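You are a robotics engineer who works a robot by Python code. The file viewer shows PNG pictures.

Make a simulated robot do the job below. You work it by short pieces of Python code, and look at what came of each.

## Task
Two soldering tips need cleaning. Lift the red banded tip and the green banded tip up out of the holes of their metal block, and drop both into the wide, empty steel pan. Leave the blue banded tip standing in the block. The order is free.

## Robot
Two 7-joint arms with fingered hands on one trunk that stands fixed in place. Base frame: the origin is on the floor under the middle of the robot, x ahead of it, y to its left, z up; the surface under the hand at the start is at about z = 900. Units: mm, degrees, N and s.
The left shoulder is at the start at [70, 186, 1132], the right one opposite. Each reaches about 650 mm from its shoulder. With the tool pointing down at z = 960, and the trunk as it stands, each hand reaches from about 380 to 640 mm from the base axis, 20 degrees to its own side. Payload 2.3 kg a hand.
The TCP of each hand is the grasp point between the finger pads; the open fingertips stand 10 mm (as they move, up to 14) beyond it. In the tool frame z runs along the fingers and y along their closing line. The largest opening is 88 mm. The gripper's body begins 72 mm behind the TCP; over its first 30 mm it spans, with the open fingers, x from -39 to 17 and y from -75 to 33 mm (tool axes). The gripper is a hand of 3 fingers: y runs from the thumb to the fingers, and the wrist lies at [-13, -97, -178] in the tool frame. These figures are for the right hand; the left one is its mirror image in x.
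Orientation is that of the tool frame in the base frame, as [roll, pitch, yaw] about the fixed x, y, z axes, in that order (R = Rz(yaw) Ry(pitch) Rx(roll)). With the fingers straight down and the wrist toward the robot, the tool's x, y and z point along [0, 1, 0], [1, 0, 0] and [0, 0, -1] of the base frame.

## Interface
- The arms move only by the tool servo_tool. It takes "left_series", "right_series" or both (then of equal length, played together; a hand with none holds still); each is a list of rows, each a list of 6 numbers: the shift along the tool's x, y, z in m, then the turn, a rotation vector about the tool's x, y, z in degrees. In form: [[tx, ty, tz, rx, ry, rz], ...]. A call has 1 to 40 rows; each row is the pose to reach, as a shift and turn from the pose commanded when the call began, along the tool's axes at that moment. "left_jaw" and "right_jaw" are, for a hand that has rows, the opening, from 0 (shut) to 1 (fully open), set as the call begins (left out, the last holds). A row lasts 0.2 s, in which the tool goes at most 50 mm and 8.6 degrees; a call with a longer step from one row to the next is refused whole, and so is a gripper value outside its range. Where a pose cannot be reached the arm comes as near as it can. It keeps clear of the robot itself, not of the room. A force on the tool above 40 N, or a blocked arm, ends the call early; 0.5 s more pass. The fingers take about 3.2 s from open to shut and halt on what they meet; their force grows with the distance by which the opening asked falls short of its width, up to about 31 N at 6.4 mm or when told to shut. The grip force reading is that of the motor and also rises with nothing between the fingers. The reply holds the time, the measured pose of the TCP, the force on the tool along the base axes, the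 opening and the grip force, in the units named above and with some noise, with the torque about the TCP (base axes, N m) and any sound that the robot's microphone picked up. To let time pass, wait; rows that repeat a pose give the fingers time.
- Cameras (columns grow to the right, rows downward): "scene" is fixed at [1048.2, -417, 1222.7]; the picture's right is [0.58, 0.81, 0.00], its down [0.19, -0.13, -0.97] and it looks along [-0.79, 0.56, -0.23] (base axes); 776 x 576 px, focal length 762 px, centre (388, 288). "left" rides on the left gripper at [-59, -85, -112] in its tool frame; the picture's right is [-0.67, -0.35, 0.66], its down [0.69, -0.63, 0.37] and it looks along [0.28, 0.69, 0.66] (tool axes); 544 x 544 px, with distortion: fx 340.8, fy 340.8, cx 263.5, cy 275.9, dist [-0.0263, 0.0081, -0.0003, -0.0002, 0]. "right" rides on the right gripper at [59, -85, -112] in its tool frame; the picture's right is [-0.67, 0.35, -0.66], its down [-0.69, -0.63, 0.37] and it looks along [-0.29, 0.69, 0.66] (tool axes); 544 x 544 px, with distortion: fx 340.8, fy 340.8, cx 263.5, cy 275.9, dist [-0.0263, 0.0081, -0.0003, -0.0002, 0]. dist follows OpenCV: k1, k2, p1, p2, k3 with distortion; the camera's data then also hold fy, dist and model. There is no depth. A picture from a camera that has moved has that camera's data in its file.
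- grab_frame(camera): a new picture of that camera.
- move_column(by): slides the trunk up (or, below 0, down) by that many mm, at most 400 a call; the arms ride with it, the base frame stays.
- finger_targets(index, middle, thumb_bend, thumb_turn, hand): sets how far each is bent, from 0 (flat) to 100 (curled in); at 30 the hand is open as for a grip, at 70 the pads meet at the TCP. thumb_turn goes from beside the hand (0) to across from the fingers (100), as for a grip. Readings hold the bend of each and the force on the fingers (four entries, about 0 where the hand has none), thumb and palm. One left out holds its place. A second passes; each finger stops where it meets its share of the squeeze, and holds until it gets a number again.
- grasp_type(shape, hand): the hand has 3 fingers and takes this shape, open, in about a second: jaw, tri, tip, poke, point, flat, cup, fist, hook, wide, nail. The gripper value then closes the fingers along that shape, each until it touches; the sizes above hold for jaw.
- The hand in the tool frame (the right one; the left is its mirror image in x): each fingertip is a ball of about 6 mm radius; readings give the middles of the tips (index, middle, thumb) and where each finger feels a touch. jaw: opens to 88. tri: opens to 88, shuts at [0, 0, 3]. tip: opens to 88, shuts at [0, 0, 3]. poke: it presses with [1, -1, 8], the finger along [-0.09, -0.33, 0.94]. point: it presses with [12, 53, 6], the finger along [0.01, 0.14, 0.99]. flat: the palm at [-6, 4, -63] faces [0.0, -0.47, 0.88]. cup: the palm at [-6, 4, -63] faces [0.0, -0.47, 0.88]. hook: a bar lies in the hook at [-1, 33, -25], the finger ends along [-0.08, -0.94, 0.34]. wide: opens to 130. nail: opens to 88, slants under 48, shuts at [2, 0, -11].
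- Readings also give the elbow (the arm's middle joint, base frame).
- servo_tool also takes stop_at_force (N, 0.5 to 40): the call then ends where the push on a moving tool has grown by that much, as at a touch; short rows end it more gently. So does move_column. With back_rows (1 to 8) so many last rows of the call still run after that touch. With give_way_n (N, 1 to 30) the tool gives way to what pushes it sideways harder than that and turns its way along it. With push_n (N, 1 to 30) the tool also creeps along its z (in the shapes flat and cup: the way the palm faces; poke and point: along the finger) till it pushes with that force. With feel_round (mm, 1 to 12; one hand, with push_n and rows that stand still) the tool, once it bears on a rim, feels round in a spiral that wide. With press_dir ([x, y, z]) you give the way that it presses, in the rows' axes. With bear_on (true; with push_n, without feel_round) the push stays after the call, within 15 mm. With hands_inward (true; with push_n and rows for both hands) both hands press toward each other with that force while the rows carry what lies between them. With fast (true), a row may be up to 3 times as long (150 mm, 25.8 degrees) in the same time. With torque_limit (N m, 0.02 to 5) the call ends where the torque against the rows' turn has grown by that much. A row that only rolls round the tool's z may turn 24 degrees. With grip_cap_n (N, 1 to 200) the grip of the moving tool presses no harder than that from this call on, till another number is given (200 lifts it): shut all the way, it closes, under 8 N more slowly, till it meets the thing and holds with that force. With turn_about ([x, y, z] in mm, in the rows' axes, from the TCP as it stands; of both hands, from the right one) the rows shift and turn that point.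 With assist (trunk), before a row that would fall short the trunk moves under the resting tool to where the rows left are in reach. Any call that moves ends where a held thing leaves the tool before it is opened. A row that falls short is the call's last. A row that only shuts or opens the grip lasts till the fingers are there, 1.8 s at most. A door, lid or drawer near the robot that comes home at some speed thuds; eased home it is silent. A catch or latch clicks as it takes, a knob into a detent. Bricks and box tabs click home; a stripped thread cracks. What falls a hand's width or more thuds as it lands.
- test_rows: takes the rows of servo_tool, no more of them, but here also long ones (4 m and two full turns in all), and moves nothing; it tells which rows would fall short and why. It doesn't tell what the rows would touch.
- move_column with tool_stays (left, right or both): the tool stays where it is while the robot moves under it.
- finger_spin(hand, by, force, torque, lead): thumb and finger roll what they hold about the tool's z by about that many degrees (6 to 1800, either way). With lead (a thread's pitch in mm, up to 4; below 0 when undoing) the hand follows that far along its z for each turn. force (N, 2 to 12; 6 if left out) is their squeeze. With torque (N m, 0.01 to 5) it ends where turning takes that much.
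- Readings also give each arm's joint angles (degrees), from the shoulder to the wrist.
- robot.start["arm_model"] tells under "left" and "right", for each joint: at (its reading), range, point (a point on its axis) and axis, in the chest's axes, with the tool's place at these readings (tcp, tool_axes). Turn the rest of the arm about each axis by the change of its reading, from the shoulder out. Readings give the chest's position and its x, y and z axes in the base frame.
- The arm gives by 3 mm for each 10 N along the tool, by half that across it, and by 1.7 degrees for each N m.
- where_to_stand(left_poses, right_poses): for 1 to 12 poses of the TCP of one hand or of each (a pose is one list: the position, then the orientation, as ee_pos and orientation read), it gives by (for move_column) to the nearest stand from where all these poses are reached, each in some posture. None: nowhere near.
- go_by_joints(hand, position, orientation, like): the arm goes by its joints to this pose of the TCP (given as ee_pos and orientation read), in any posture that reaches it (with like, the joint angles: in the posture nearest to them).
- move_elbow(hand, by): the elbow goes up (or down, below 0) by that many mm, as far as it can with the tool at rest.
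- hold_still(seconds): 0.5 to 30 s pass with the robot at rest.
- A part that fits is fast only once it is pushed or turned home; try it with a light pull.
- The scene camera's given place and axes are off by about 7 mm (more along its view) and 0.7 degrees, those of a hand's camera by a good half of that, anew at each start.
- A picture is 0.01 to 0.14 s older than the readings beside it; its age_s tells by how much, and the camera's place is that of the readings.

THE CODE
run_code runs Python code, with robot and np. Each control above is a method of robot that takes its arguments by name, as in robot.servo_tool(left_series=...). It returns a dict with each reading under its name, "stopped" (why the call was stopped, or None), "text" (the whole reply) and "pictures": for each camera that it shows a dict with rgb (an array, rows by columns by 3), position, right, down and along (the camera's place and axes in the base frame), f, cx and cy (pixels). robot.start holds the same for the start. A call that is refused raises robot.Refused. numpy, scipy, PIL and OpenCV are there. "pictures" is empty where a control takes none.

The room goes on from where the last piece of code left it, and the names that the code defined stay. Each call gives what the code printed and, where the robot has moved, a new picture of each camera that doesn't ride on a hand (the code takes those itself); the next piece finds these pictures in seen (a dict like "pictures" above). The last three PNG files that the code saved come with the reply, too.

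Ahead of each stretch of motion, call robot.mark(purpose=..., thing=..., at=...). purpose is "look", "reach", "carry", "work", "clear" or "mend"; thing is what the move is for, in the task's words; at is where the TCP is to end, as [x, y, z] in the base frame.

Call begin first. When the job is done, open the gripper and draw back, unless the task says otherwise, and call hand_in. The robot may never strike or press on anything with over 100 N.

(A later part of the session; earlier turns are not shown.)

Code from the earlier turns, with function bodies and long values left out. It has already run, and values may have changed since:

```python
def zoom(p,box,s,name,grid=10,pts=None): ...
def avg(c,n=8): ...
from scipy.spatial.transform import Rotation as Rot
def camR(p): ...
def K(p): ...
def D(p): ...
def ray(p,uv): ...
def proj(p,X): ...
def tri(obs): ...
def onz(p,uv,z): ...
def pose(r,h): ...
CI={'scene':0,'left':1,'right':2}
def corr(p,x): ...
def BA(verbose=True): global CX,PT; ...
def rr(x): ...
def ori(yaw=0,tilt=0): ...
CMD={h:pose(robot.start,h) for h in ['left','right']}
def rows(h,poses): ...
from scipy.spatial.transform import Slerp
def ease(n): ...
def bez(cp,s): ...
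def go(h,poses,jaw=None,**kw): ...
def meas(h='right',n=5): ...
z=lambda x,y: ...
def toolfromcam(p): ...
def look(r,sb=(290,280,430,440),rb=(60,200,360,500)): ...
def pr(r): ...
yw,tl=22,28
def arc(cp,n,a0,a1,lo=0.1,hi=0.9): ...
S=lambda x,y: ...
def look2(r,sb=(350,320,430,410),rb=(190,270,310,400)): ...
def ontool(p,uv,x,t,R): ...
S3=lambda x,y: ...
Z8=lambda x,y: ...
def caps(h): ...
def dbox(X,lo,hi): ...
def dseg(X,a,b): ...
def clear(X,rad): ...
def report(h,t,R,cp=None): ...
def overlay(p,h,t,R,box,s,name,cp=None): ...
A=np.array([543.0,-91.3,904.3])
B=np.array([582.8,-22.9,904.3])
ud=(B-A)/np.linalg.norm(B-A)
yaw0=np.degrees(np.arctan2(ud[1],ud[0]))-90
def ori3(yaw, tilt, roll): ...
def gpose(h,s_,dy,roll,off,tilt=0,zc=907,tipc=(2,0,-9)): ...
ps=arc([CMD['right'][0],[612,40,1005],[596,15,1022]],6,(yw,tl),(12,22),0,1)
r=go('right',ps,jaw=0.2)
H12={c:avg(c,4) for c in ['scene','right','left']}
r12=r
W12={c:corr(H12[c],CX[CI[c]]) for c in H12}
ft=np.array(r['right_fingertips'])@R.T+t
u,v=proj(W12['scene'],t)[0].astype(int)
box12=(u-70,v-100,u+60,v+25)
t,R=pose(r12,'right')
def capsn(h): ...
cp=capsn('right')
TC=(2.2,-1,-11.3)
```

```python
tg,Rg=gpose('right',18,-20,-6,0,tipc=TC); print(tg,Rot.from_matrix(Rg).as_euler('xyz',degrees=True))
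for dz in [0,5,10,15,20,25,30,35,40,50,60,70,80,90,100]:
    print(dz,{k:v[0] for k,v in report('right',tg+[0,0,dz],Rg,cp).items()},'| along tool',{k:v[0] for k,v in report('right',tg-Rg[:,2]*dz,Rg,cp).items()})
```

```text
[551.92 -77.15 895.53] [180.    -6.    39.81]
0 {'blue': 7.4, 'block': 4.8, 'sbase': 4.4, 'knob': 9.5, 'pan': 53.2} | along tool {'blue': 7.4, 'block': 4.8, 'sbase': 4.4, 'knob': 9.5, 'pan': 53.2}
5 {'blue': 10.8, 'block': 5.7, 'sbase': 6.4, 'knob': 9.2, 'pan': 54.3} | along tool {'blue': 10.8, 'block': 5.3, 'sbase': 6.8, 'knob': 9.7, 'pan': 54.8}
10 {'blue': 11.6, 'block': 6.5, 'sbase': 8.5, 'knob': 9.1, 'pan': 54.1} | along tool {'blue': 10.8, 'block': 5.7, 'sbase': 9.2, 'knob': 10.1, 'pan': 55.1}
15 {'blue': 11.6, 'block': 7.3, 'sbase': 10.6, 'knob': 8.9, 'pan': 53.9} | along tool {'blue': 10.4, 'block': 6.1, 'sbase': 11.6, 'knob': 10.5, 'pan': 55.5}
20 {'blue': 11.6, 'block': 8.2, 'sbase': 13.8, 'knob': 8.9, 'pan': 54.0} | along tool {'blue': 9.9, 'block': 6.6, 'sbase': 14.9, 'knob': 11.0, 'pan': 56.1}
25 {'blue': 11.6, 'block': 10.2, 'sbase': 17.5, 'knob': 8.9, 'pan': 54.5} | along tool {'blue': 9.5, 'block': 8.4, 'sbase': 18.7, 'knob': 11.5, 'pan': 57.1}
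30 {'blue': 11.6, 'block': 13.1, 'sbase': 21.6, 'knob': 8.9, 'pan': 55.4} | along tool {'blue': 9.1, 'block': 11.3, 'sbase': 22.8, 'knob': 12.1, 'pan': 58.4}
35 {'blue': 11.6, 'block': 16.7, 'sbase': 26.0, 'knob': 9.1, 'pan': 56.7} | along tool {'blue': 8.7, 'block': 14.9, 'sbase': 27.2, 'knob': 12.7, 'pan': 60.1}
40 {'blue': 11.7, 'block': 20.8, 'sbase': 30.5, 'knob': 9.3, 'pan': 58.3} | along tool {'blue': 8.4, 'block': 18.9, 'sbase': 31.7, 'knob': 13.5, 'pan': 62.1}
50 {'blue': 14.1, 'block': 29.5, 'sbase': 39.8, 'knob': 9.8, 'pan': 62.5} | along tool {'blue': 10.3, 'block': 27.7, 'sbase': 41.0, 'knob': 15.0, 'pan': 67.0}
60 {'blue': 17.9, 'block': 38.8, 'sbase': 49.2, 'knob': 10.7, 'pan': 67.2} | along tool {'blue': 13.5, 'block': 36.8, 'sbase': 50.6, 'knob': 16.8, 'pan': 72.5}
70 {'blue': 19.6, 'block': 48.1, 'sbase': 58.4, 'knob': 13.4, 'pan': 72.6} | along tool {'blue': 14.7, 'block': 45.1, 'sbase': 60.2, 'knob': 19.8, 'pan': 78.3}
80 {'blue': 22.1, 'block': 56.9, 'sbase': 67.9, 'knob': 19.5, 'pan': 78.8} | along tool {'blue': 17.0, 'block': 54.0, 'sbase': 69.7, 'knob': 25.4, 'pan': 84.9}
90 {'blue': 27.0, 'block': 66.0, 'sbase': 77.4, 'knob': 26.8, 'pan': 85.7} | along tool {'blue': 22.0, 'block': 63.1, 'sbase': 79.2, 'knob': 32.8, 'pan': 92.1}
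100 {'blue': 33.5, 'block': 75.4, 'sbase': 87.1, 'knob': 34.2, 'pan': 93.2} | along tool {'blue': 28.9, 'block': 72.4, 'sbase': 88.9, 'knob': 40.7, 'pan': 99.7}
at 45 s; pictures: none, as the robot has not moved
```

```python
def arcR(cp_,n,Ra,Rb,lo=0,hi=1):
    s=ease(n); pts=bez(cp_,s); u=np.clip((np.arange(1,n+1)/n-lo)/(hi-lo),0,1); u=u*u*(3-2*u)
    sl=Slerp([0,1],Rot.from_matrix([Ra,Rb])); return [(p,sl(k).as_matrix()) for p,k in zip(pts,u)]
ps=arcR([CMD['right'][0],[570,-35,1040],tg+[0,0,150],tg+[0,0,130],tg+[0,0,110],tg+[0,0,50]],20,CMD['right'][1],Rg,0,0.65)
for p,Rr in ps: print(p.round(),{k:v[0] for k,v in report('right',p,Rr,cp).items()})
tr=robot.test_rows(right_series=rows('right',ps))['text'];print(tr)
ok=min(min(v[0] for v in report('right',p,Rr,cp).values()) for p,Rr in ps)>8
if 'every row' in tr and ok:
    r=go('right',ps)
    H13={c:avg(c,4) for c in ['scene','right','left']}; r13=r
    W13={c:corr(H13[c],CX[CI[c]]) for c in H13}
    t,R=pose(r,'right'); ft=np.array(r['right_fingertips'])@R.T+t
    sh=list(ft)+[A,B,PT['btop'],A+ud*18,PT['c_far_r']]
    zoom(H13['scene'],(290,280,480,505),5,'s.png',pts=proj(W13['scene'],sh),grid=20)
    zoom(H13['right'],(60,180,424,544),3,'r.png',pts=proj(W13['right'],sh),grid=20)
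```

```text
[ 595.   13. 1023.] {'blue': 80.4, 'block': 98.9, 'sbase': 120.1, 'knob': 90.4, 'pan': 88.5}
[ 592.    8. 1024.] {'blue': 77.9, 'block': 99.5, 'sbase': 120.7, 'knob': 88.9, 'pan': 91.3}
[ 588.    0. 1027.] {'blue': 74.7, 'block': 100.9, 'sbase': 121.1, 'knob': 86.9, 'pan': 95.2}
[ 583.  -10. 1030.] {'blue': 71.3, 'block': 103.1, 'sbase': 122.0, 'knob': 84.9, 'pan': 99.1}
[ 578.  -21. 1033.] {'blue': 68.5, 'block': 106.0, 'sbase': 123.4, 'knob': 79.4, 'pan': 103.7}
[ 572.  -33. 1035.] {'blue': 66.5, 'block': 108.8, 'sbase': 125.0, 'knob': 74.3, 'pan': 108.6}
[ 567.  -44. 1036.] {'blue': 65.1, 'block': 110.9, 'sbase': 126.4, 'knob': 70.4, 'pan': 112.8}
[ 563.  -54. 1035.] {'blue': 63.9, 'block': 111.7, 'sbase': 125.7, 'knob': 67.2, 'pan': 115.7}
[ 559.  -62. 1033.] {'blue': 62.0, 'block': 110.3, 'sbase': 123.2, 'knob': 64.0, 'pan': 116.8}
[ 556.  -68. 1028.] {'blue': 59.1, 'block': 106.4, 'sbase': 119.0, 'knob': 60.1, 'pan': 115.6}
[ 554.  -72. 1022.] {'blue': 54.7, 'block': 100.8, 'sbase': 113.0, 'knob': 55.2, 'pan': 112.2}
[ 553.  -75. 1015.] {'blue': 48.8, 'block': 93.6, 'sbase': 105.4, 'knob': 49.0, 'pan': 107.0}
[ 552.  -76. 1005.] {'blue': 41.3, 'block': 84.8, 'sbase': 96.5, 'knob': 41.6, 'pan': 100.2}
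[552. -77. 995.] {'blue': 33.3, 'block': 74.9, 'sbase': 86.6, 'knob': 33.6, 'pan': 92.5}
[552. -77. 984.] {'blue': 26.1, 'block': 64.6, 'sbase': 75.9, 'knob': 25.6, 'pan': 84.6}
[552. -77. 973.] {'blue': 21.1, 'block': 54.5, 'sbase': 65.3, 'knob': 17.6, 'pan': 77.1}
[552. -77. 962.] {'blue': 19.0, 'block': 45.2, 'sbase': 55.5, 'knob': 12.1, 'pan': 70.8}
[552. -77. 954.] {'blue': 17.5, 'block': 37.0, 'sbase': 47.5, 'knob': 10.5, 'pan': 66.2}
[552. -77. 948.] {'blue': 15.1, 'block': 31.5, 'sbase': 41.9, 'knob': 9.9, 'pan': 63.5}
[552. -77. 946.] {'blue': 14.1, 'block': 29.5, 'sbase': 39.8, 'knob': 9.8, 'pan': 62.5}
every row is in reach
right fingertips at the last pose, as now bent (base frame): [[559.0, -87.0, 956.0], [539.0, -84.0, 985.0], [541.0, -66.0, 957.0]]
t: 49.6
right_ee_pos: [550.5, -77.5, 944.5]
right_orientation: [179.8, -5.8, 39.8]
right_wrist_force: [-0.5, 0.5, 0.1]
right_moment: [0.0, 0.01, -0.01]
right_grip_width: 18.0
right_grasp_force: 0.1
right_shape: nail
right_bend: [71.0, 93.0, 50.0, 100.0]
right_finger forces: [0.0, 0.0, 0.0, 0.0, 0.0, 0.0]
right_fingertips: [[2.3, 14.7, -10.2], [-8.0, -3.1, -39.8], [2.4, -15.3, -11.8]]
right_joint angles: [109.3, -11.3, 32.5, 47.7, -71.0, -63.8, 104.9]
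right_elbow: [285.8, -128.7, 1187.4]
right joints allow a turn about the tool's z of: [10.0, -60.0]
trunk travel left (down, up): [-690.0, 150.0]
chest position: [6.2, 1.4, 1133.5]
chest axes: [[1.0, 0.0, -0.0054], [0.0, 1.0, -0.0017], [0.0054, 0.0017, 1.0]]
at 50 s; pictures: scene, s.png, r.png
```

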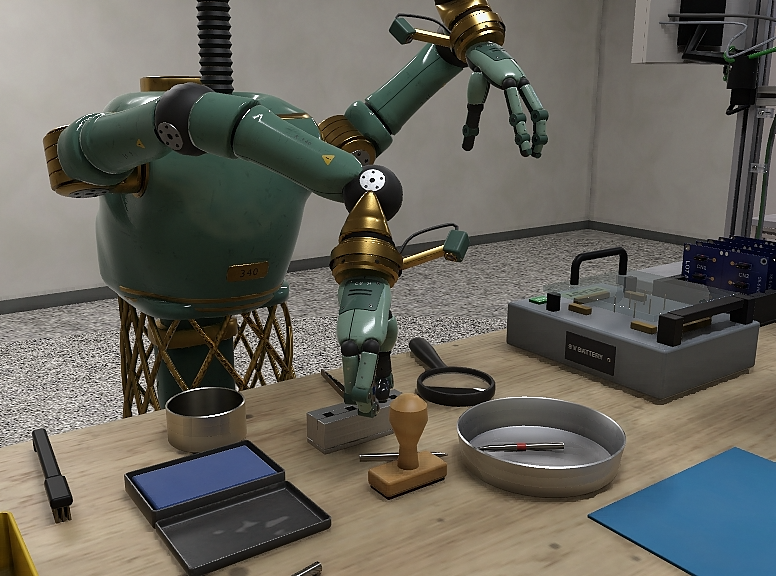

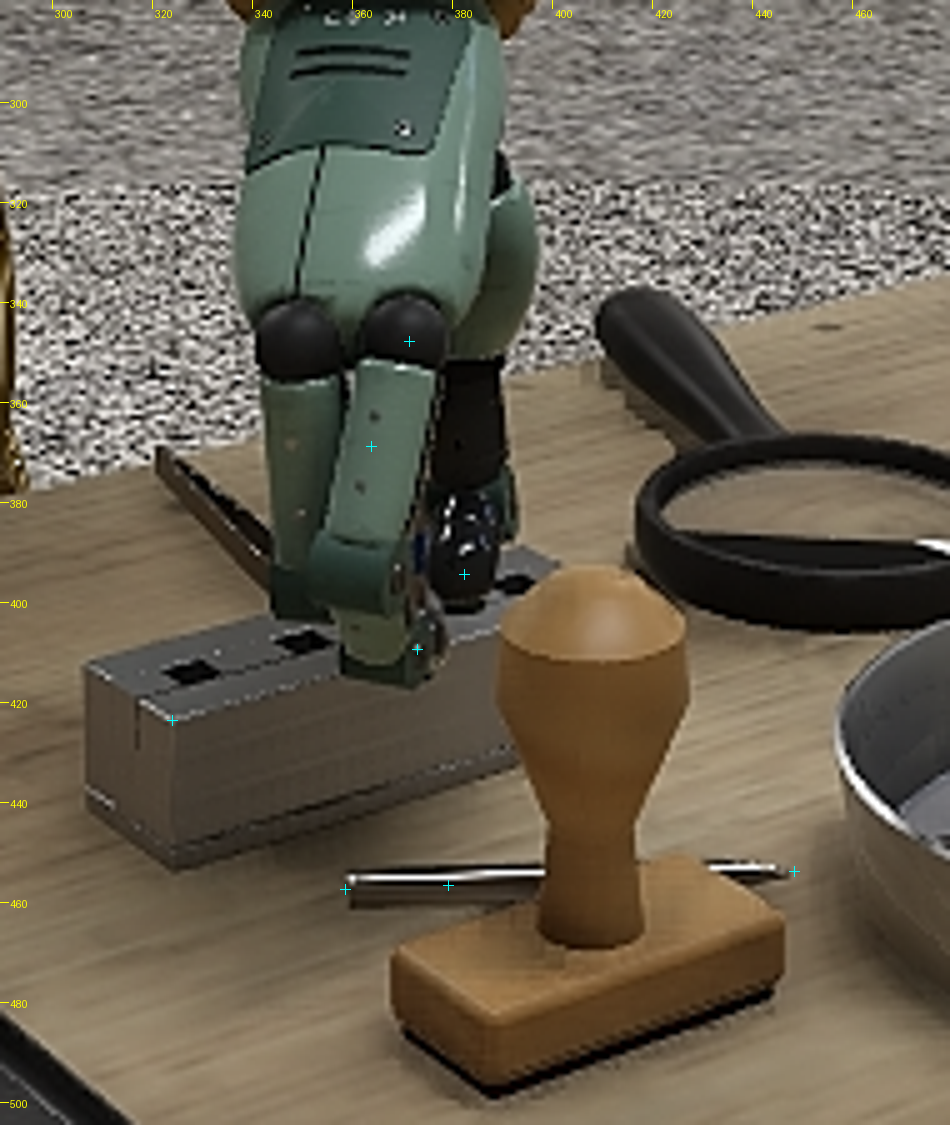

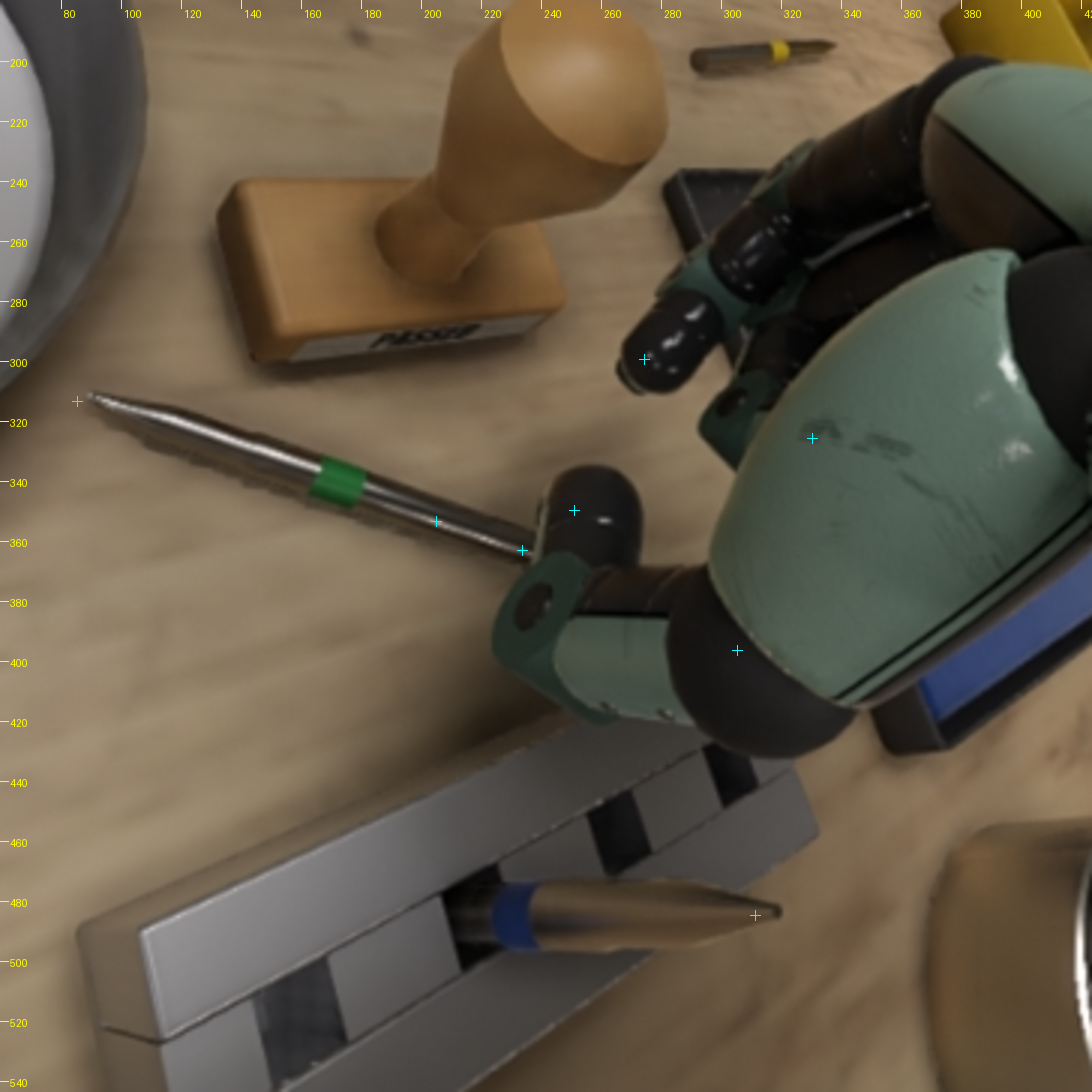

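```python
bias=np.array([1.4,0.3,1.0])
pts=bez([CMD['right'][0],tg+bias+[0,0,30],tg+bias+[0,0,5]],ease(8))
r=go('right',[(p,Rg) for p in pts],stop_at_force=3)
def look3(r,sb=(290,280,480,505),rb=(60,180,424,544)):
    H={c:avg(c,3) for c in ['scene','right','left']}
    W={c:corr(H[c],CX[CI[c]]) for c in H}
    t,R=pose(r,'right'); ft=np.array(r['right_fingertips'])@R.T+t; print('tips',ft)
    zoom(H['scene'],sb,5,'s.png',pts=proj(W['scene'],ft),grid=20)
    zoom(H['right'],rb,3,'r.png',pts=proj(W['right'],ft),grid=20)
    zoom(H['left'],(380,40,544,260),5,'l.png',grid=20)
    return W
W14=look3(r)
```

```text
t: 52.1
right_ee_pos: [551.1, -78.4, 900.1]
right_orientation: [179.8, -5.8, 39.8]
right_wrist_force: [-0.4, 0.4, 0.1]
right_moment: [0.03, -0.01, 0.01]
right_grip_width: 18.0
right_grasp_force: 0.1
right_shape: nail
right_bend: [71.0, 93.0, 50.0, 100.0]
right_finger forces: [0.0, 0.0, 0.0, 0.0, 0.0, 0.0]
right_fingertips: [[2.3, 14.7, -10.2], [-8.0, -3.1, -39.8], [2.4, -15.3, -11.8]]
right_joint angles: [102.0, -13.0, 29.0, 43.9, -72.4, -60.0, 107.3]
right_elbow: [292.2, -124.5, 1156.4]
right joints allow a turn about the tool's z of: [0.0, -60.0]
trunk travel left (down, up): [-690.0, 150.0]
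chest position: [6.2, 1.6, 1133.5]
chest axes: [[1.0, 0.0, -0.0054], [0.0, 1.0, -0.0018], [0.0054, 0.0018, 1.0]]
tips [[561.45 -88.86 910.53]
 [539.82 -83.58 938.88]
 [542.2  -65.85 912.03]]
at 52 s; pictures: scene, s.png, r.png, l.png
```

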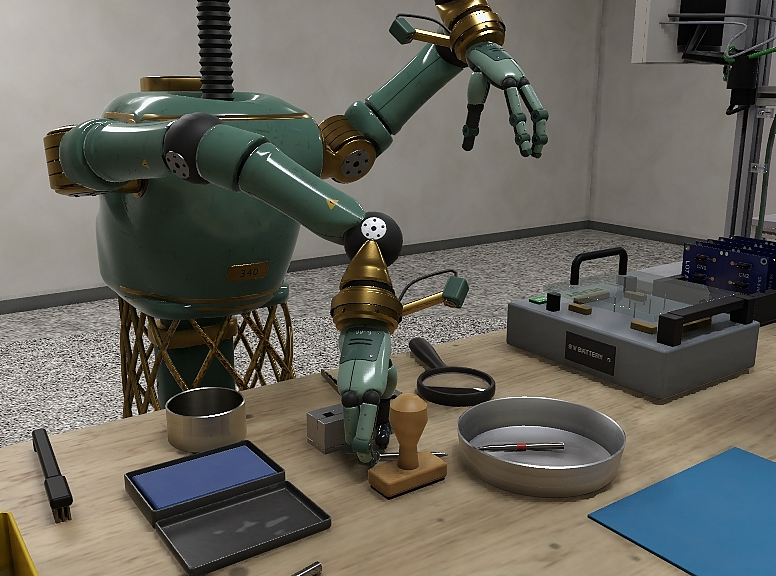

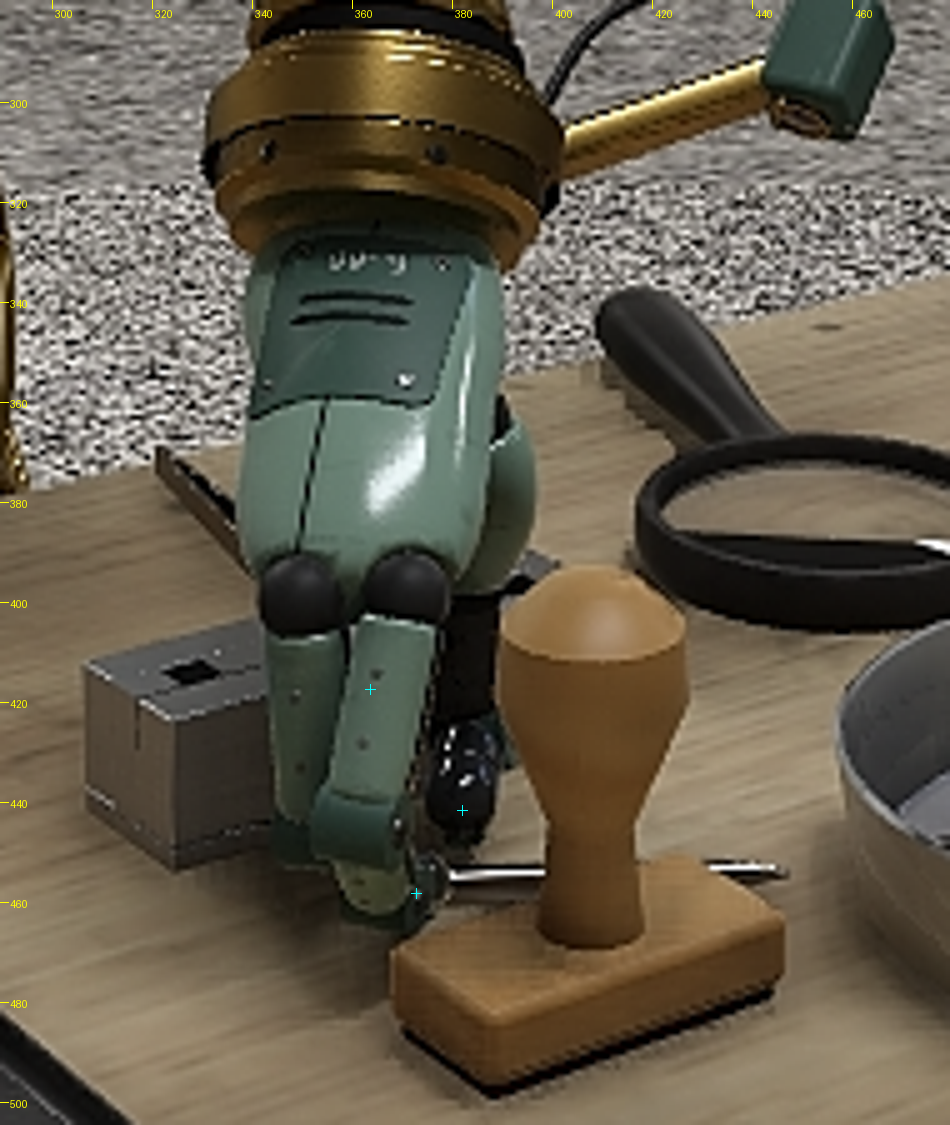

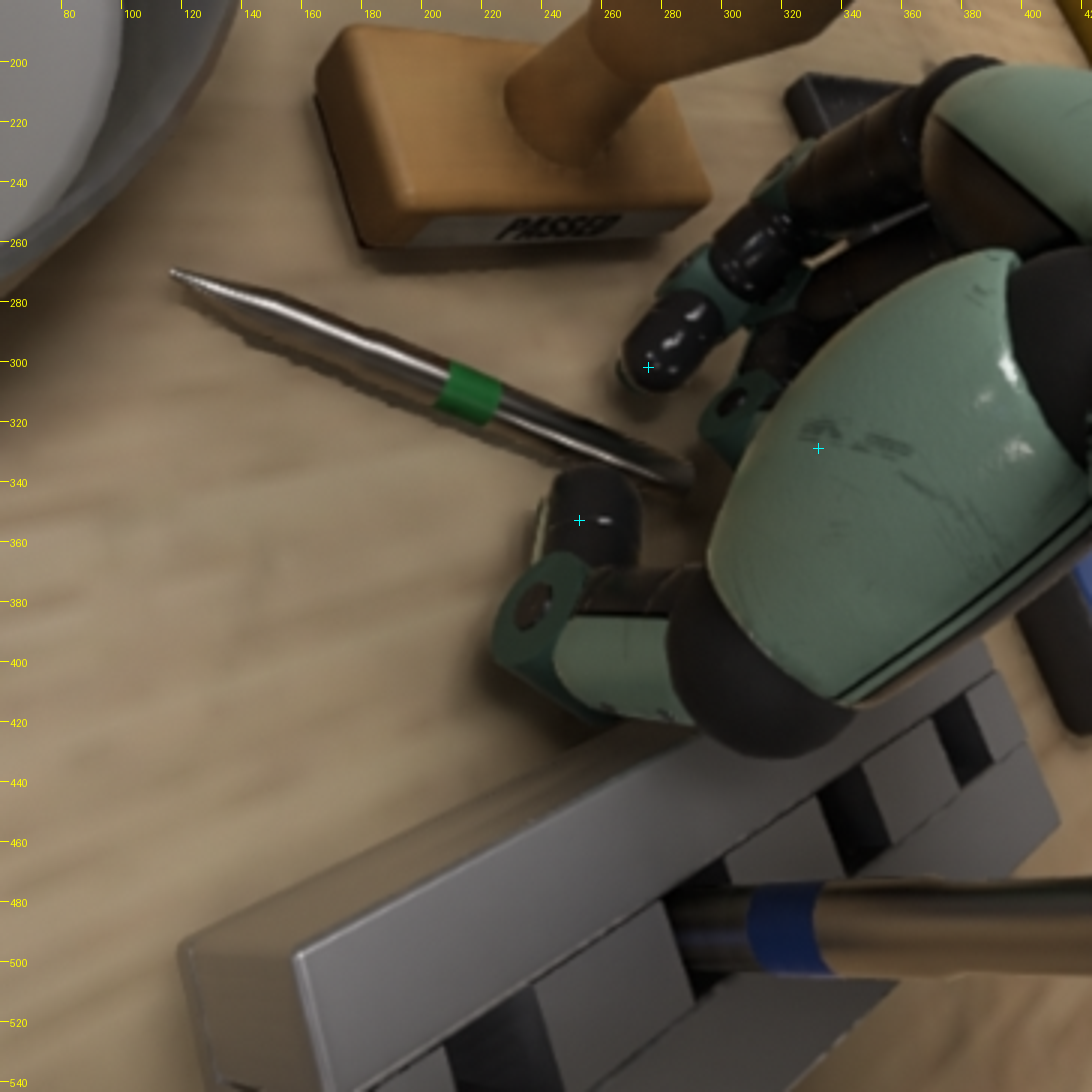

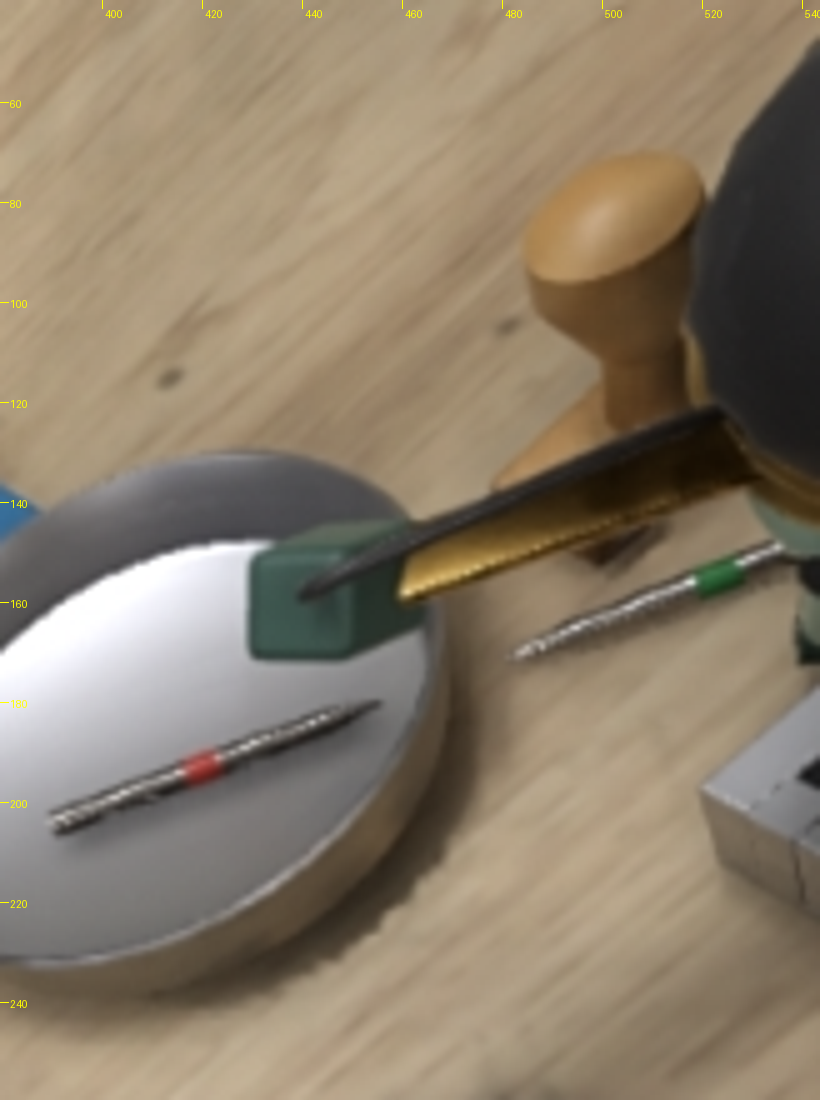

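```python
p1=CMD['right'][0]+[0.5,1.8,-1]
r=go('right',[(p1,Rg)]*7,push_n=3)
W15=look3(r)
```

```text
t: 53.8
right_ee_pos: [553.4, -74.7, 894.3]
right_orientation: [179.8, -5.9, 39.9]
right_wrist_force: [-1.5, 0.9, 2.7]
right_mean force: [-0.2, 0.24, 1.25]
right_moment: [0.02, 0.0, -0.02]
right_grip_width: 18.4
right_grasp_force: 0.0
right_shape: nail
right_bend: [72.0, 93.0, 50.0, 100.0]
right_finger forces: [1.0, 0.0, 0.0, 0.0, 1.7, 0.0]
right_fingertips: [[1.8, 14.2, -11.3], [-8.0, -3.1, -39.8], [2.4, -15.3, -11.8]]
right_touch: [[4.2, 12.9, -4.2], -, [-2.7, -11.2, -5.2]]
right_joint angles: [99.4, -14.0, 28.7, 40.1, -72.3, -60.3, 106.1]
right_elbow: [288.1, -123.1, 1144.0]
right joints allow a turn about the tool's z of: [0.0, -60.0]
trunk travel left (down, up): [-690.0, 150.0]
chest position: [5.1, 2.5, 1132.6]
chest axes: [[1.0, 0.0, -0.0042], [0.0, 1.0, -0.002], [0.0042, 0.002, 1.0]]
tips [[562.96 -85.16 905.77]
 [542.08 -79.94 933.06]
 [544.46 -62.17 906.23]]
at 54 s; pictures: scene, s.png, r.png, l.png
```

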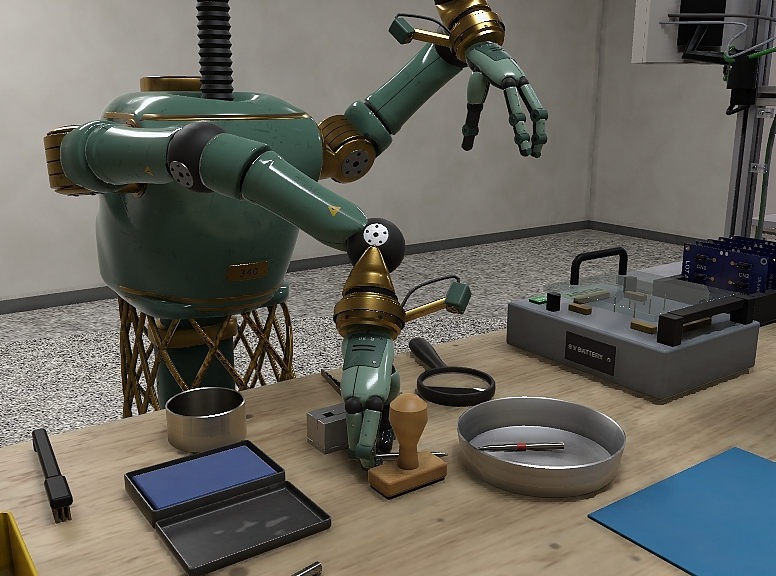

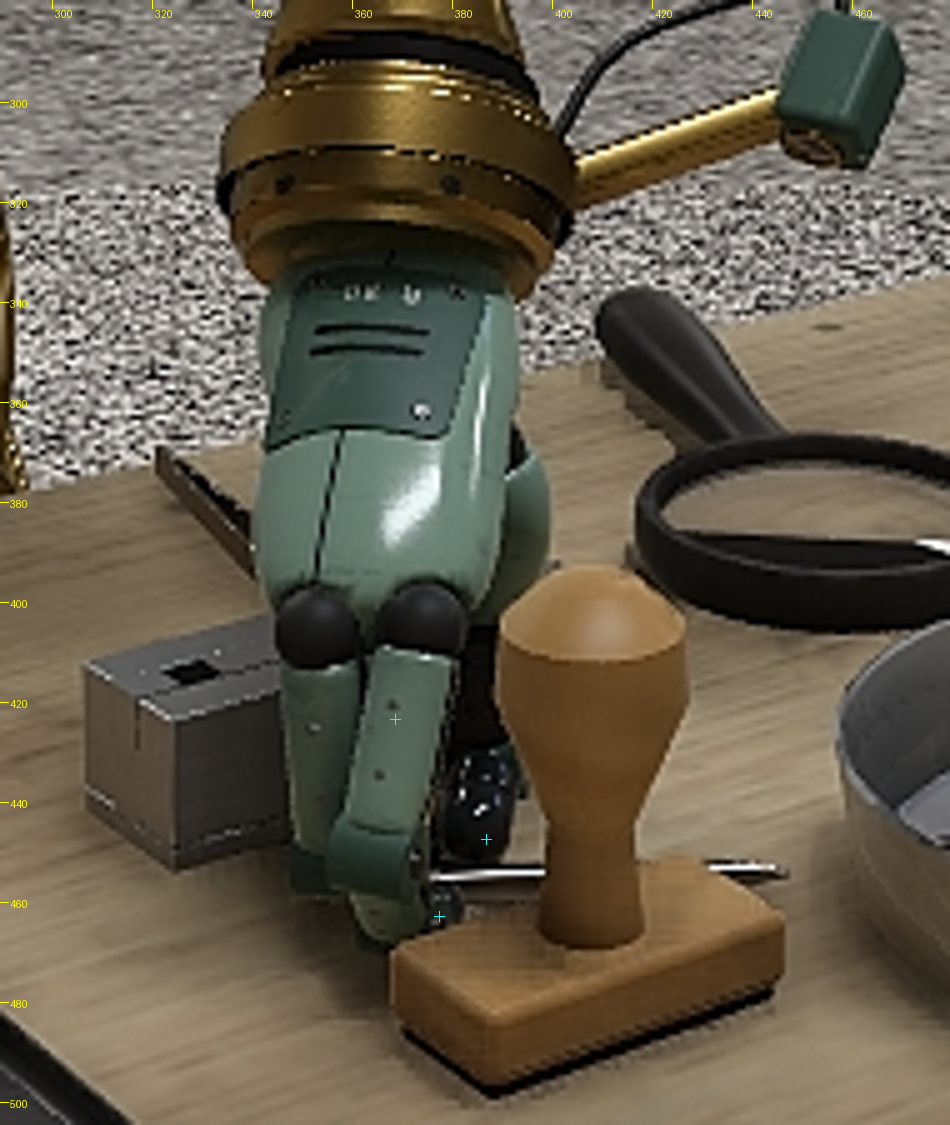

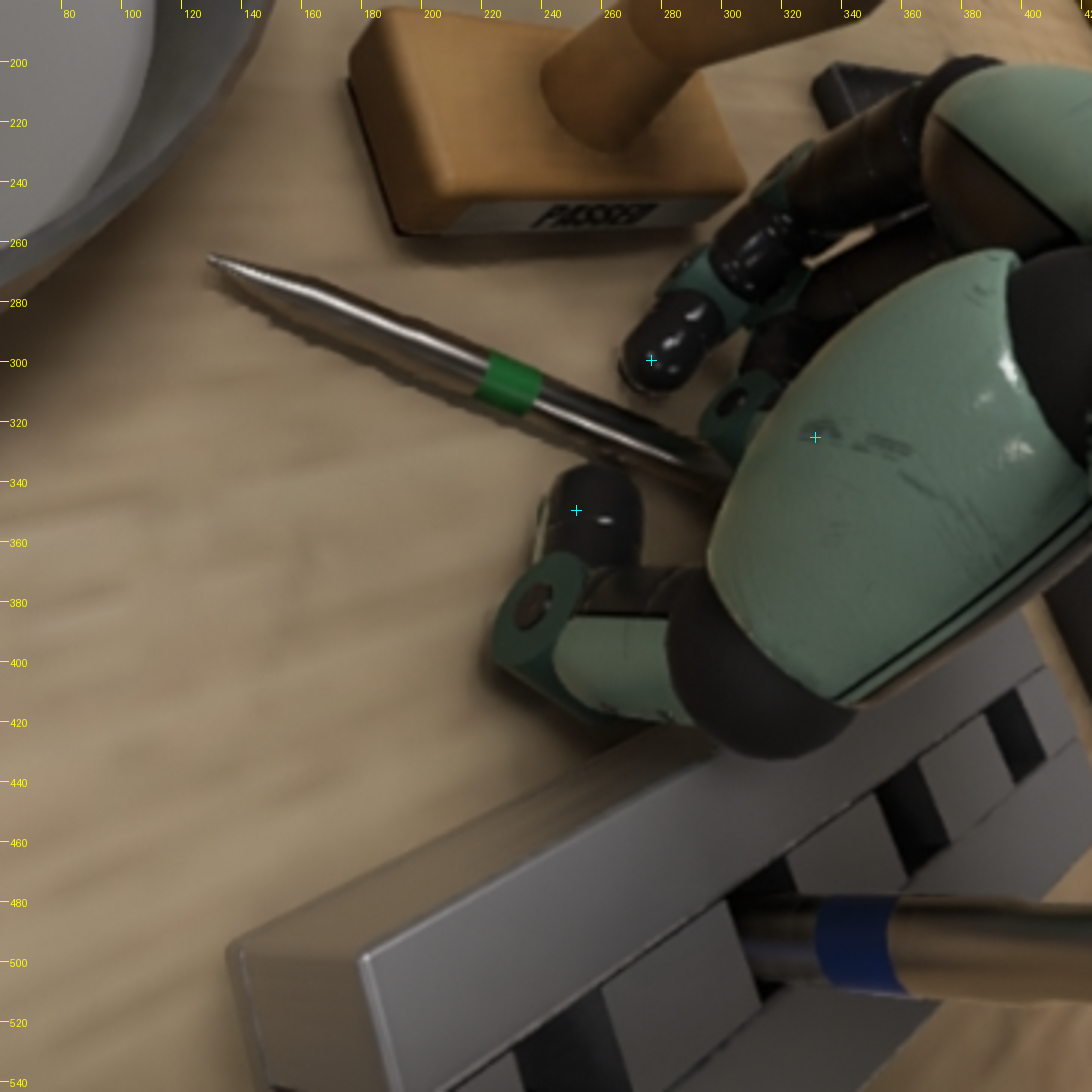

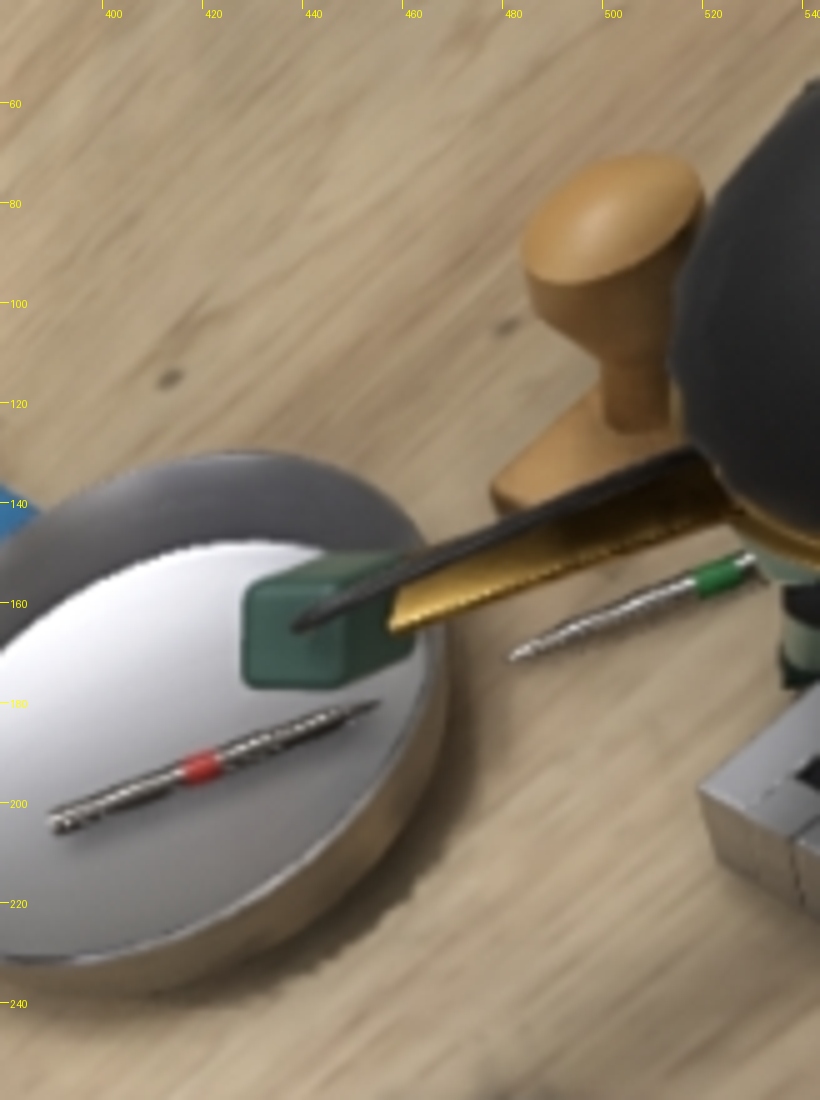

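```python
r=robot.servo_tool(right_series=[[0,0,0,0,0,0]]*6,right_jaw=0,grip_cap_n=5,push_n=3); pr(r); print(r['stopped'])
W16=look3(r)
```

```text
t: 56.0
right_ee_pos: [553.9, -74.4, 894.0]
right_orientation: [179.8, -5.9, 39.9]
right_wrist_force: [1.1, -0.5, 2.5]
right_mean force: [0.46, -0.15, 2.91]
right_moment: [-0.03, -0.01, -0.02]
right_grip_width: 3.4
right_grasp_force: 5.1
right_shape: nail
right_bend: [75.0, 99.0, 50.0, 100.0]
right_finger forces: [6.2, 0.0, 0.1, 0.1, 3.9, 0.0]
right_fingertips: [[3.1, 6.5, -10.7], [-8.2, -3.1, -46.8], [2.8, -9.3, -12.2]]
right_touch: [[2.3, 4.1, -6.6], -, [3.1, -5.0, -8.9]]
right_joint angles: [99.6, -14.0, 28.7, 40.4, -72.3, -60.2, 106.3]
None
tips [[559.57 -78.09 904.98]
 [541.86 -80.21 939.7 ]
 [549.08 -66.25 906.39]]
at 56 s; pictures: scene, s.png, r.png, l.png
```

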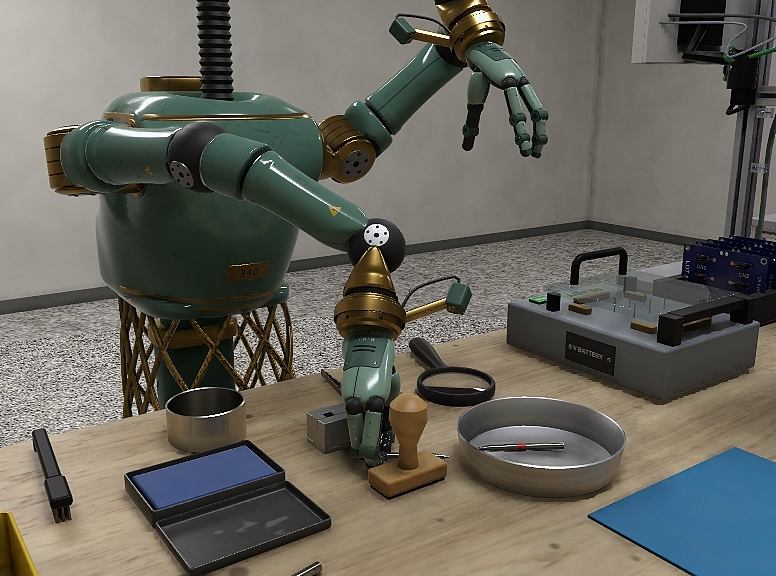

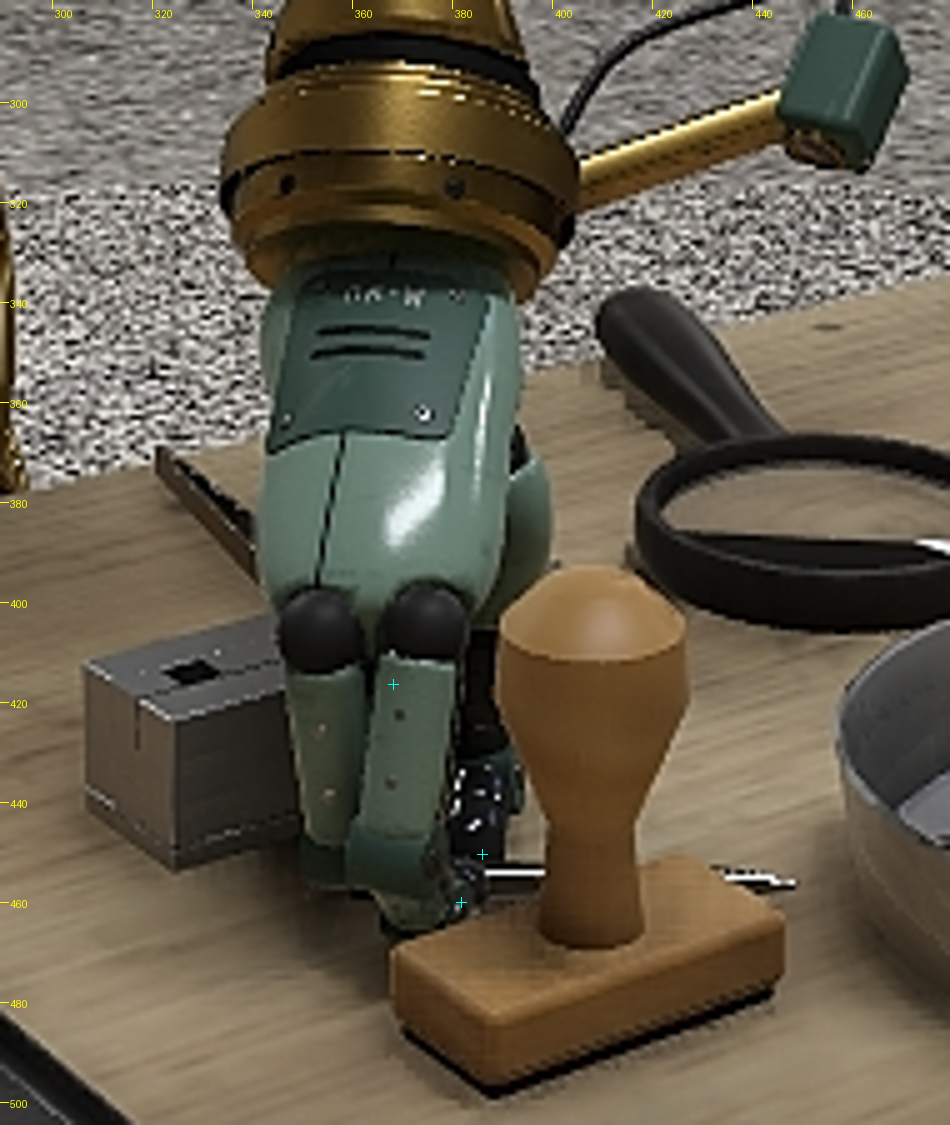

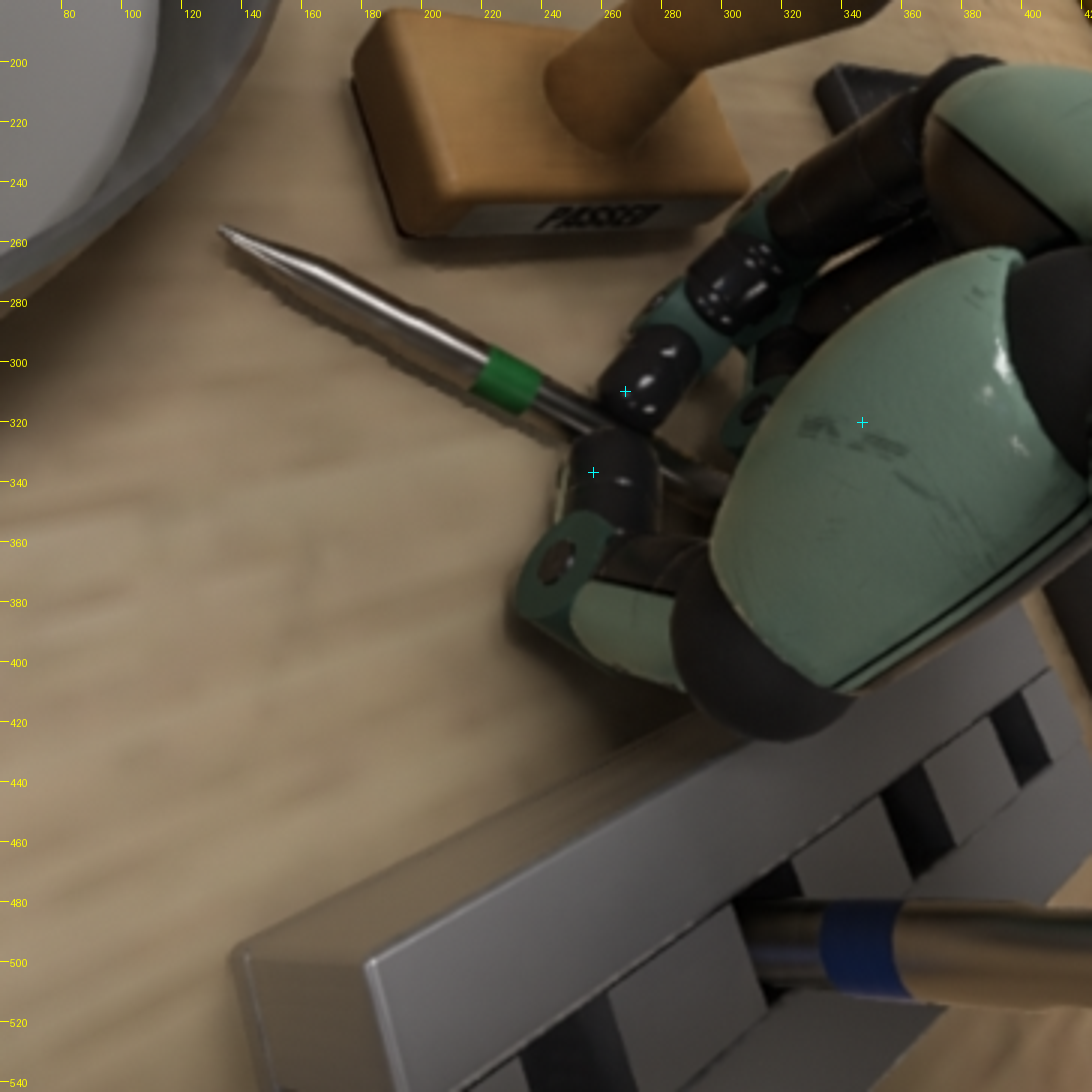

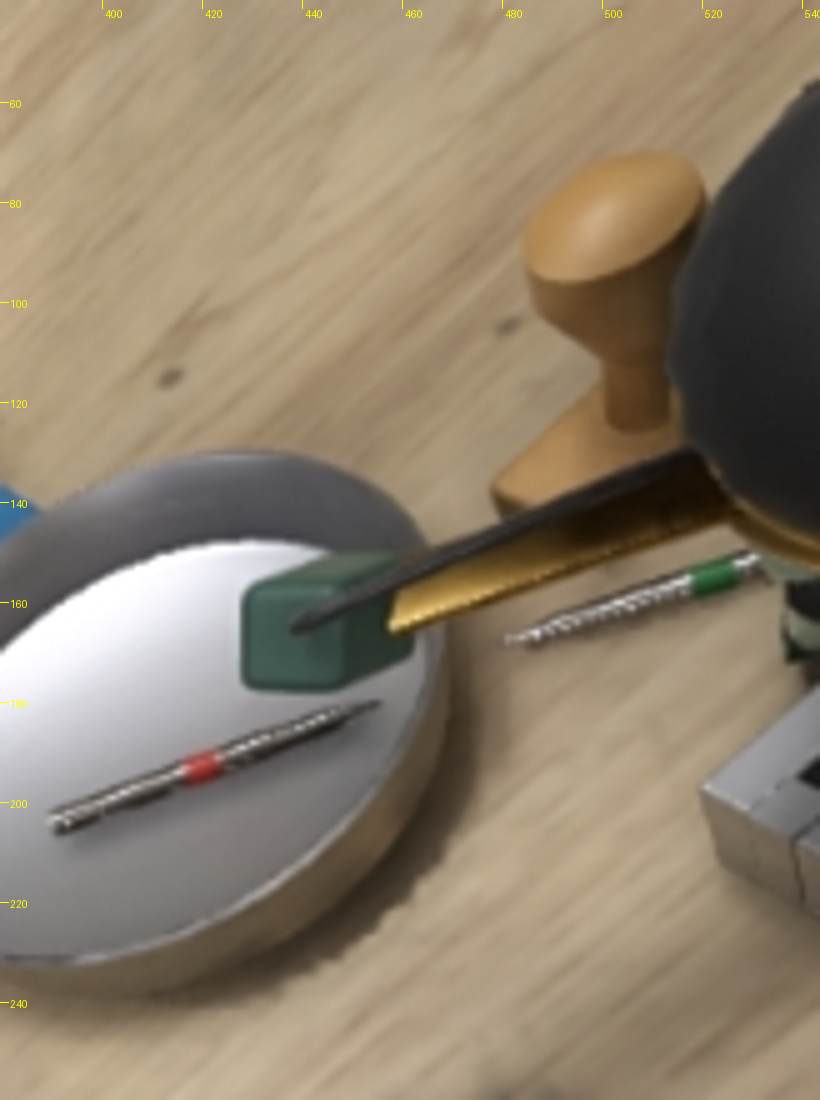

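```python
CMD['right']=(np.array(r['right_ee_pos'])+[0,0,-0.9],Rg)
robot.mark(purpose='carry',thing='green banded tip',at=[612,25,975])
b0=CMD['right'][0].copy()
r=go('right',[(b0+[-0.03*z,-0.04*z,z],Rg) for z in [2,6,13,21,29,35]])
W17=look3(r)
```

```text
t: 57.4
right_ee_pos: [551.6, -77.3, 929.4]
right_orientation: [179.9, -5.8, 39.8]
right_wrist_force: [0.0, 0.3, 1.5]
right_moment: [0.02, 0.04, -0.01]
right_grip_width: 2.5
right_grasp_force: 4.9
right_shape: nail
right_bend: [75.0, 99.0, 50.0, 100.0]
right_finger forces: [3.0, 0.0, 0.0, 0.0, 3.1, 0.0]
right_fingertips: [[2.6, 6.4, -10.4], [-7.9, -1.5, -47.5], [2.8, -9.3, -12.2]]
right_touch: [[1.6, 1.4, -9.2], -, [2.9, -4.9, -8.5]]
right_joint angles: [106.8, -12.5, 30.0, 46.1, -70.1, -61.9, 105.5]
right_elbow: [287.6, -124.4, 1177.8]
right joints allow a turn about the tool's z of: [0.0, -60.0]
trunk travel left (down, up): [-690.0, 150.0]
chest position: [5.7, 3.2, 1132.8]
chest axes: [[1.0, 0.0, -0.0054], [0.0, 1.0, -0.0017], [0.0054, 0.0017, 1.0]]
tips [[556.86 -81.22 940.02]
 [540.86 -84.19 975.86]
 [546.83 -69.14 941.8 ]]
at 57 s; pictures: scene, s.png, r.png, l.png
```

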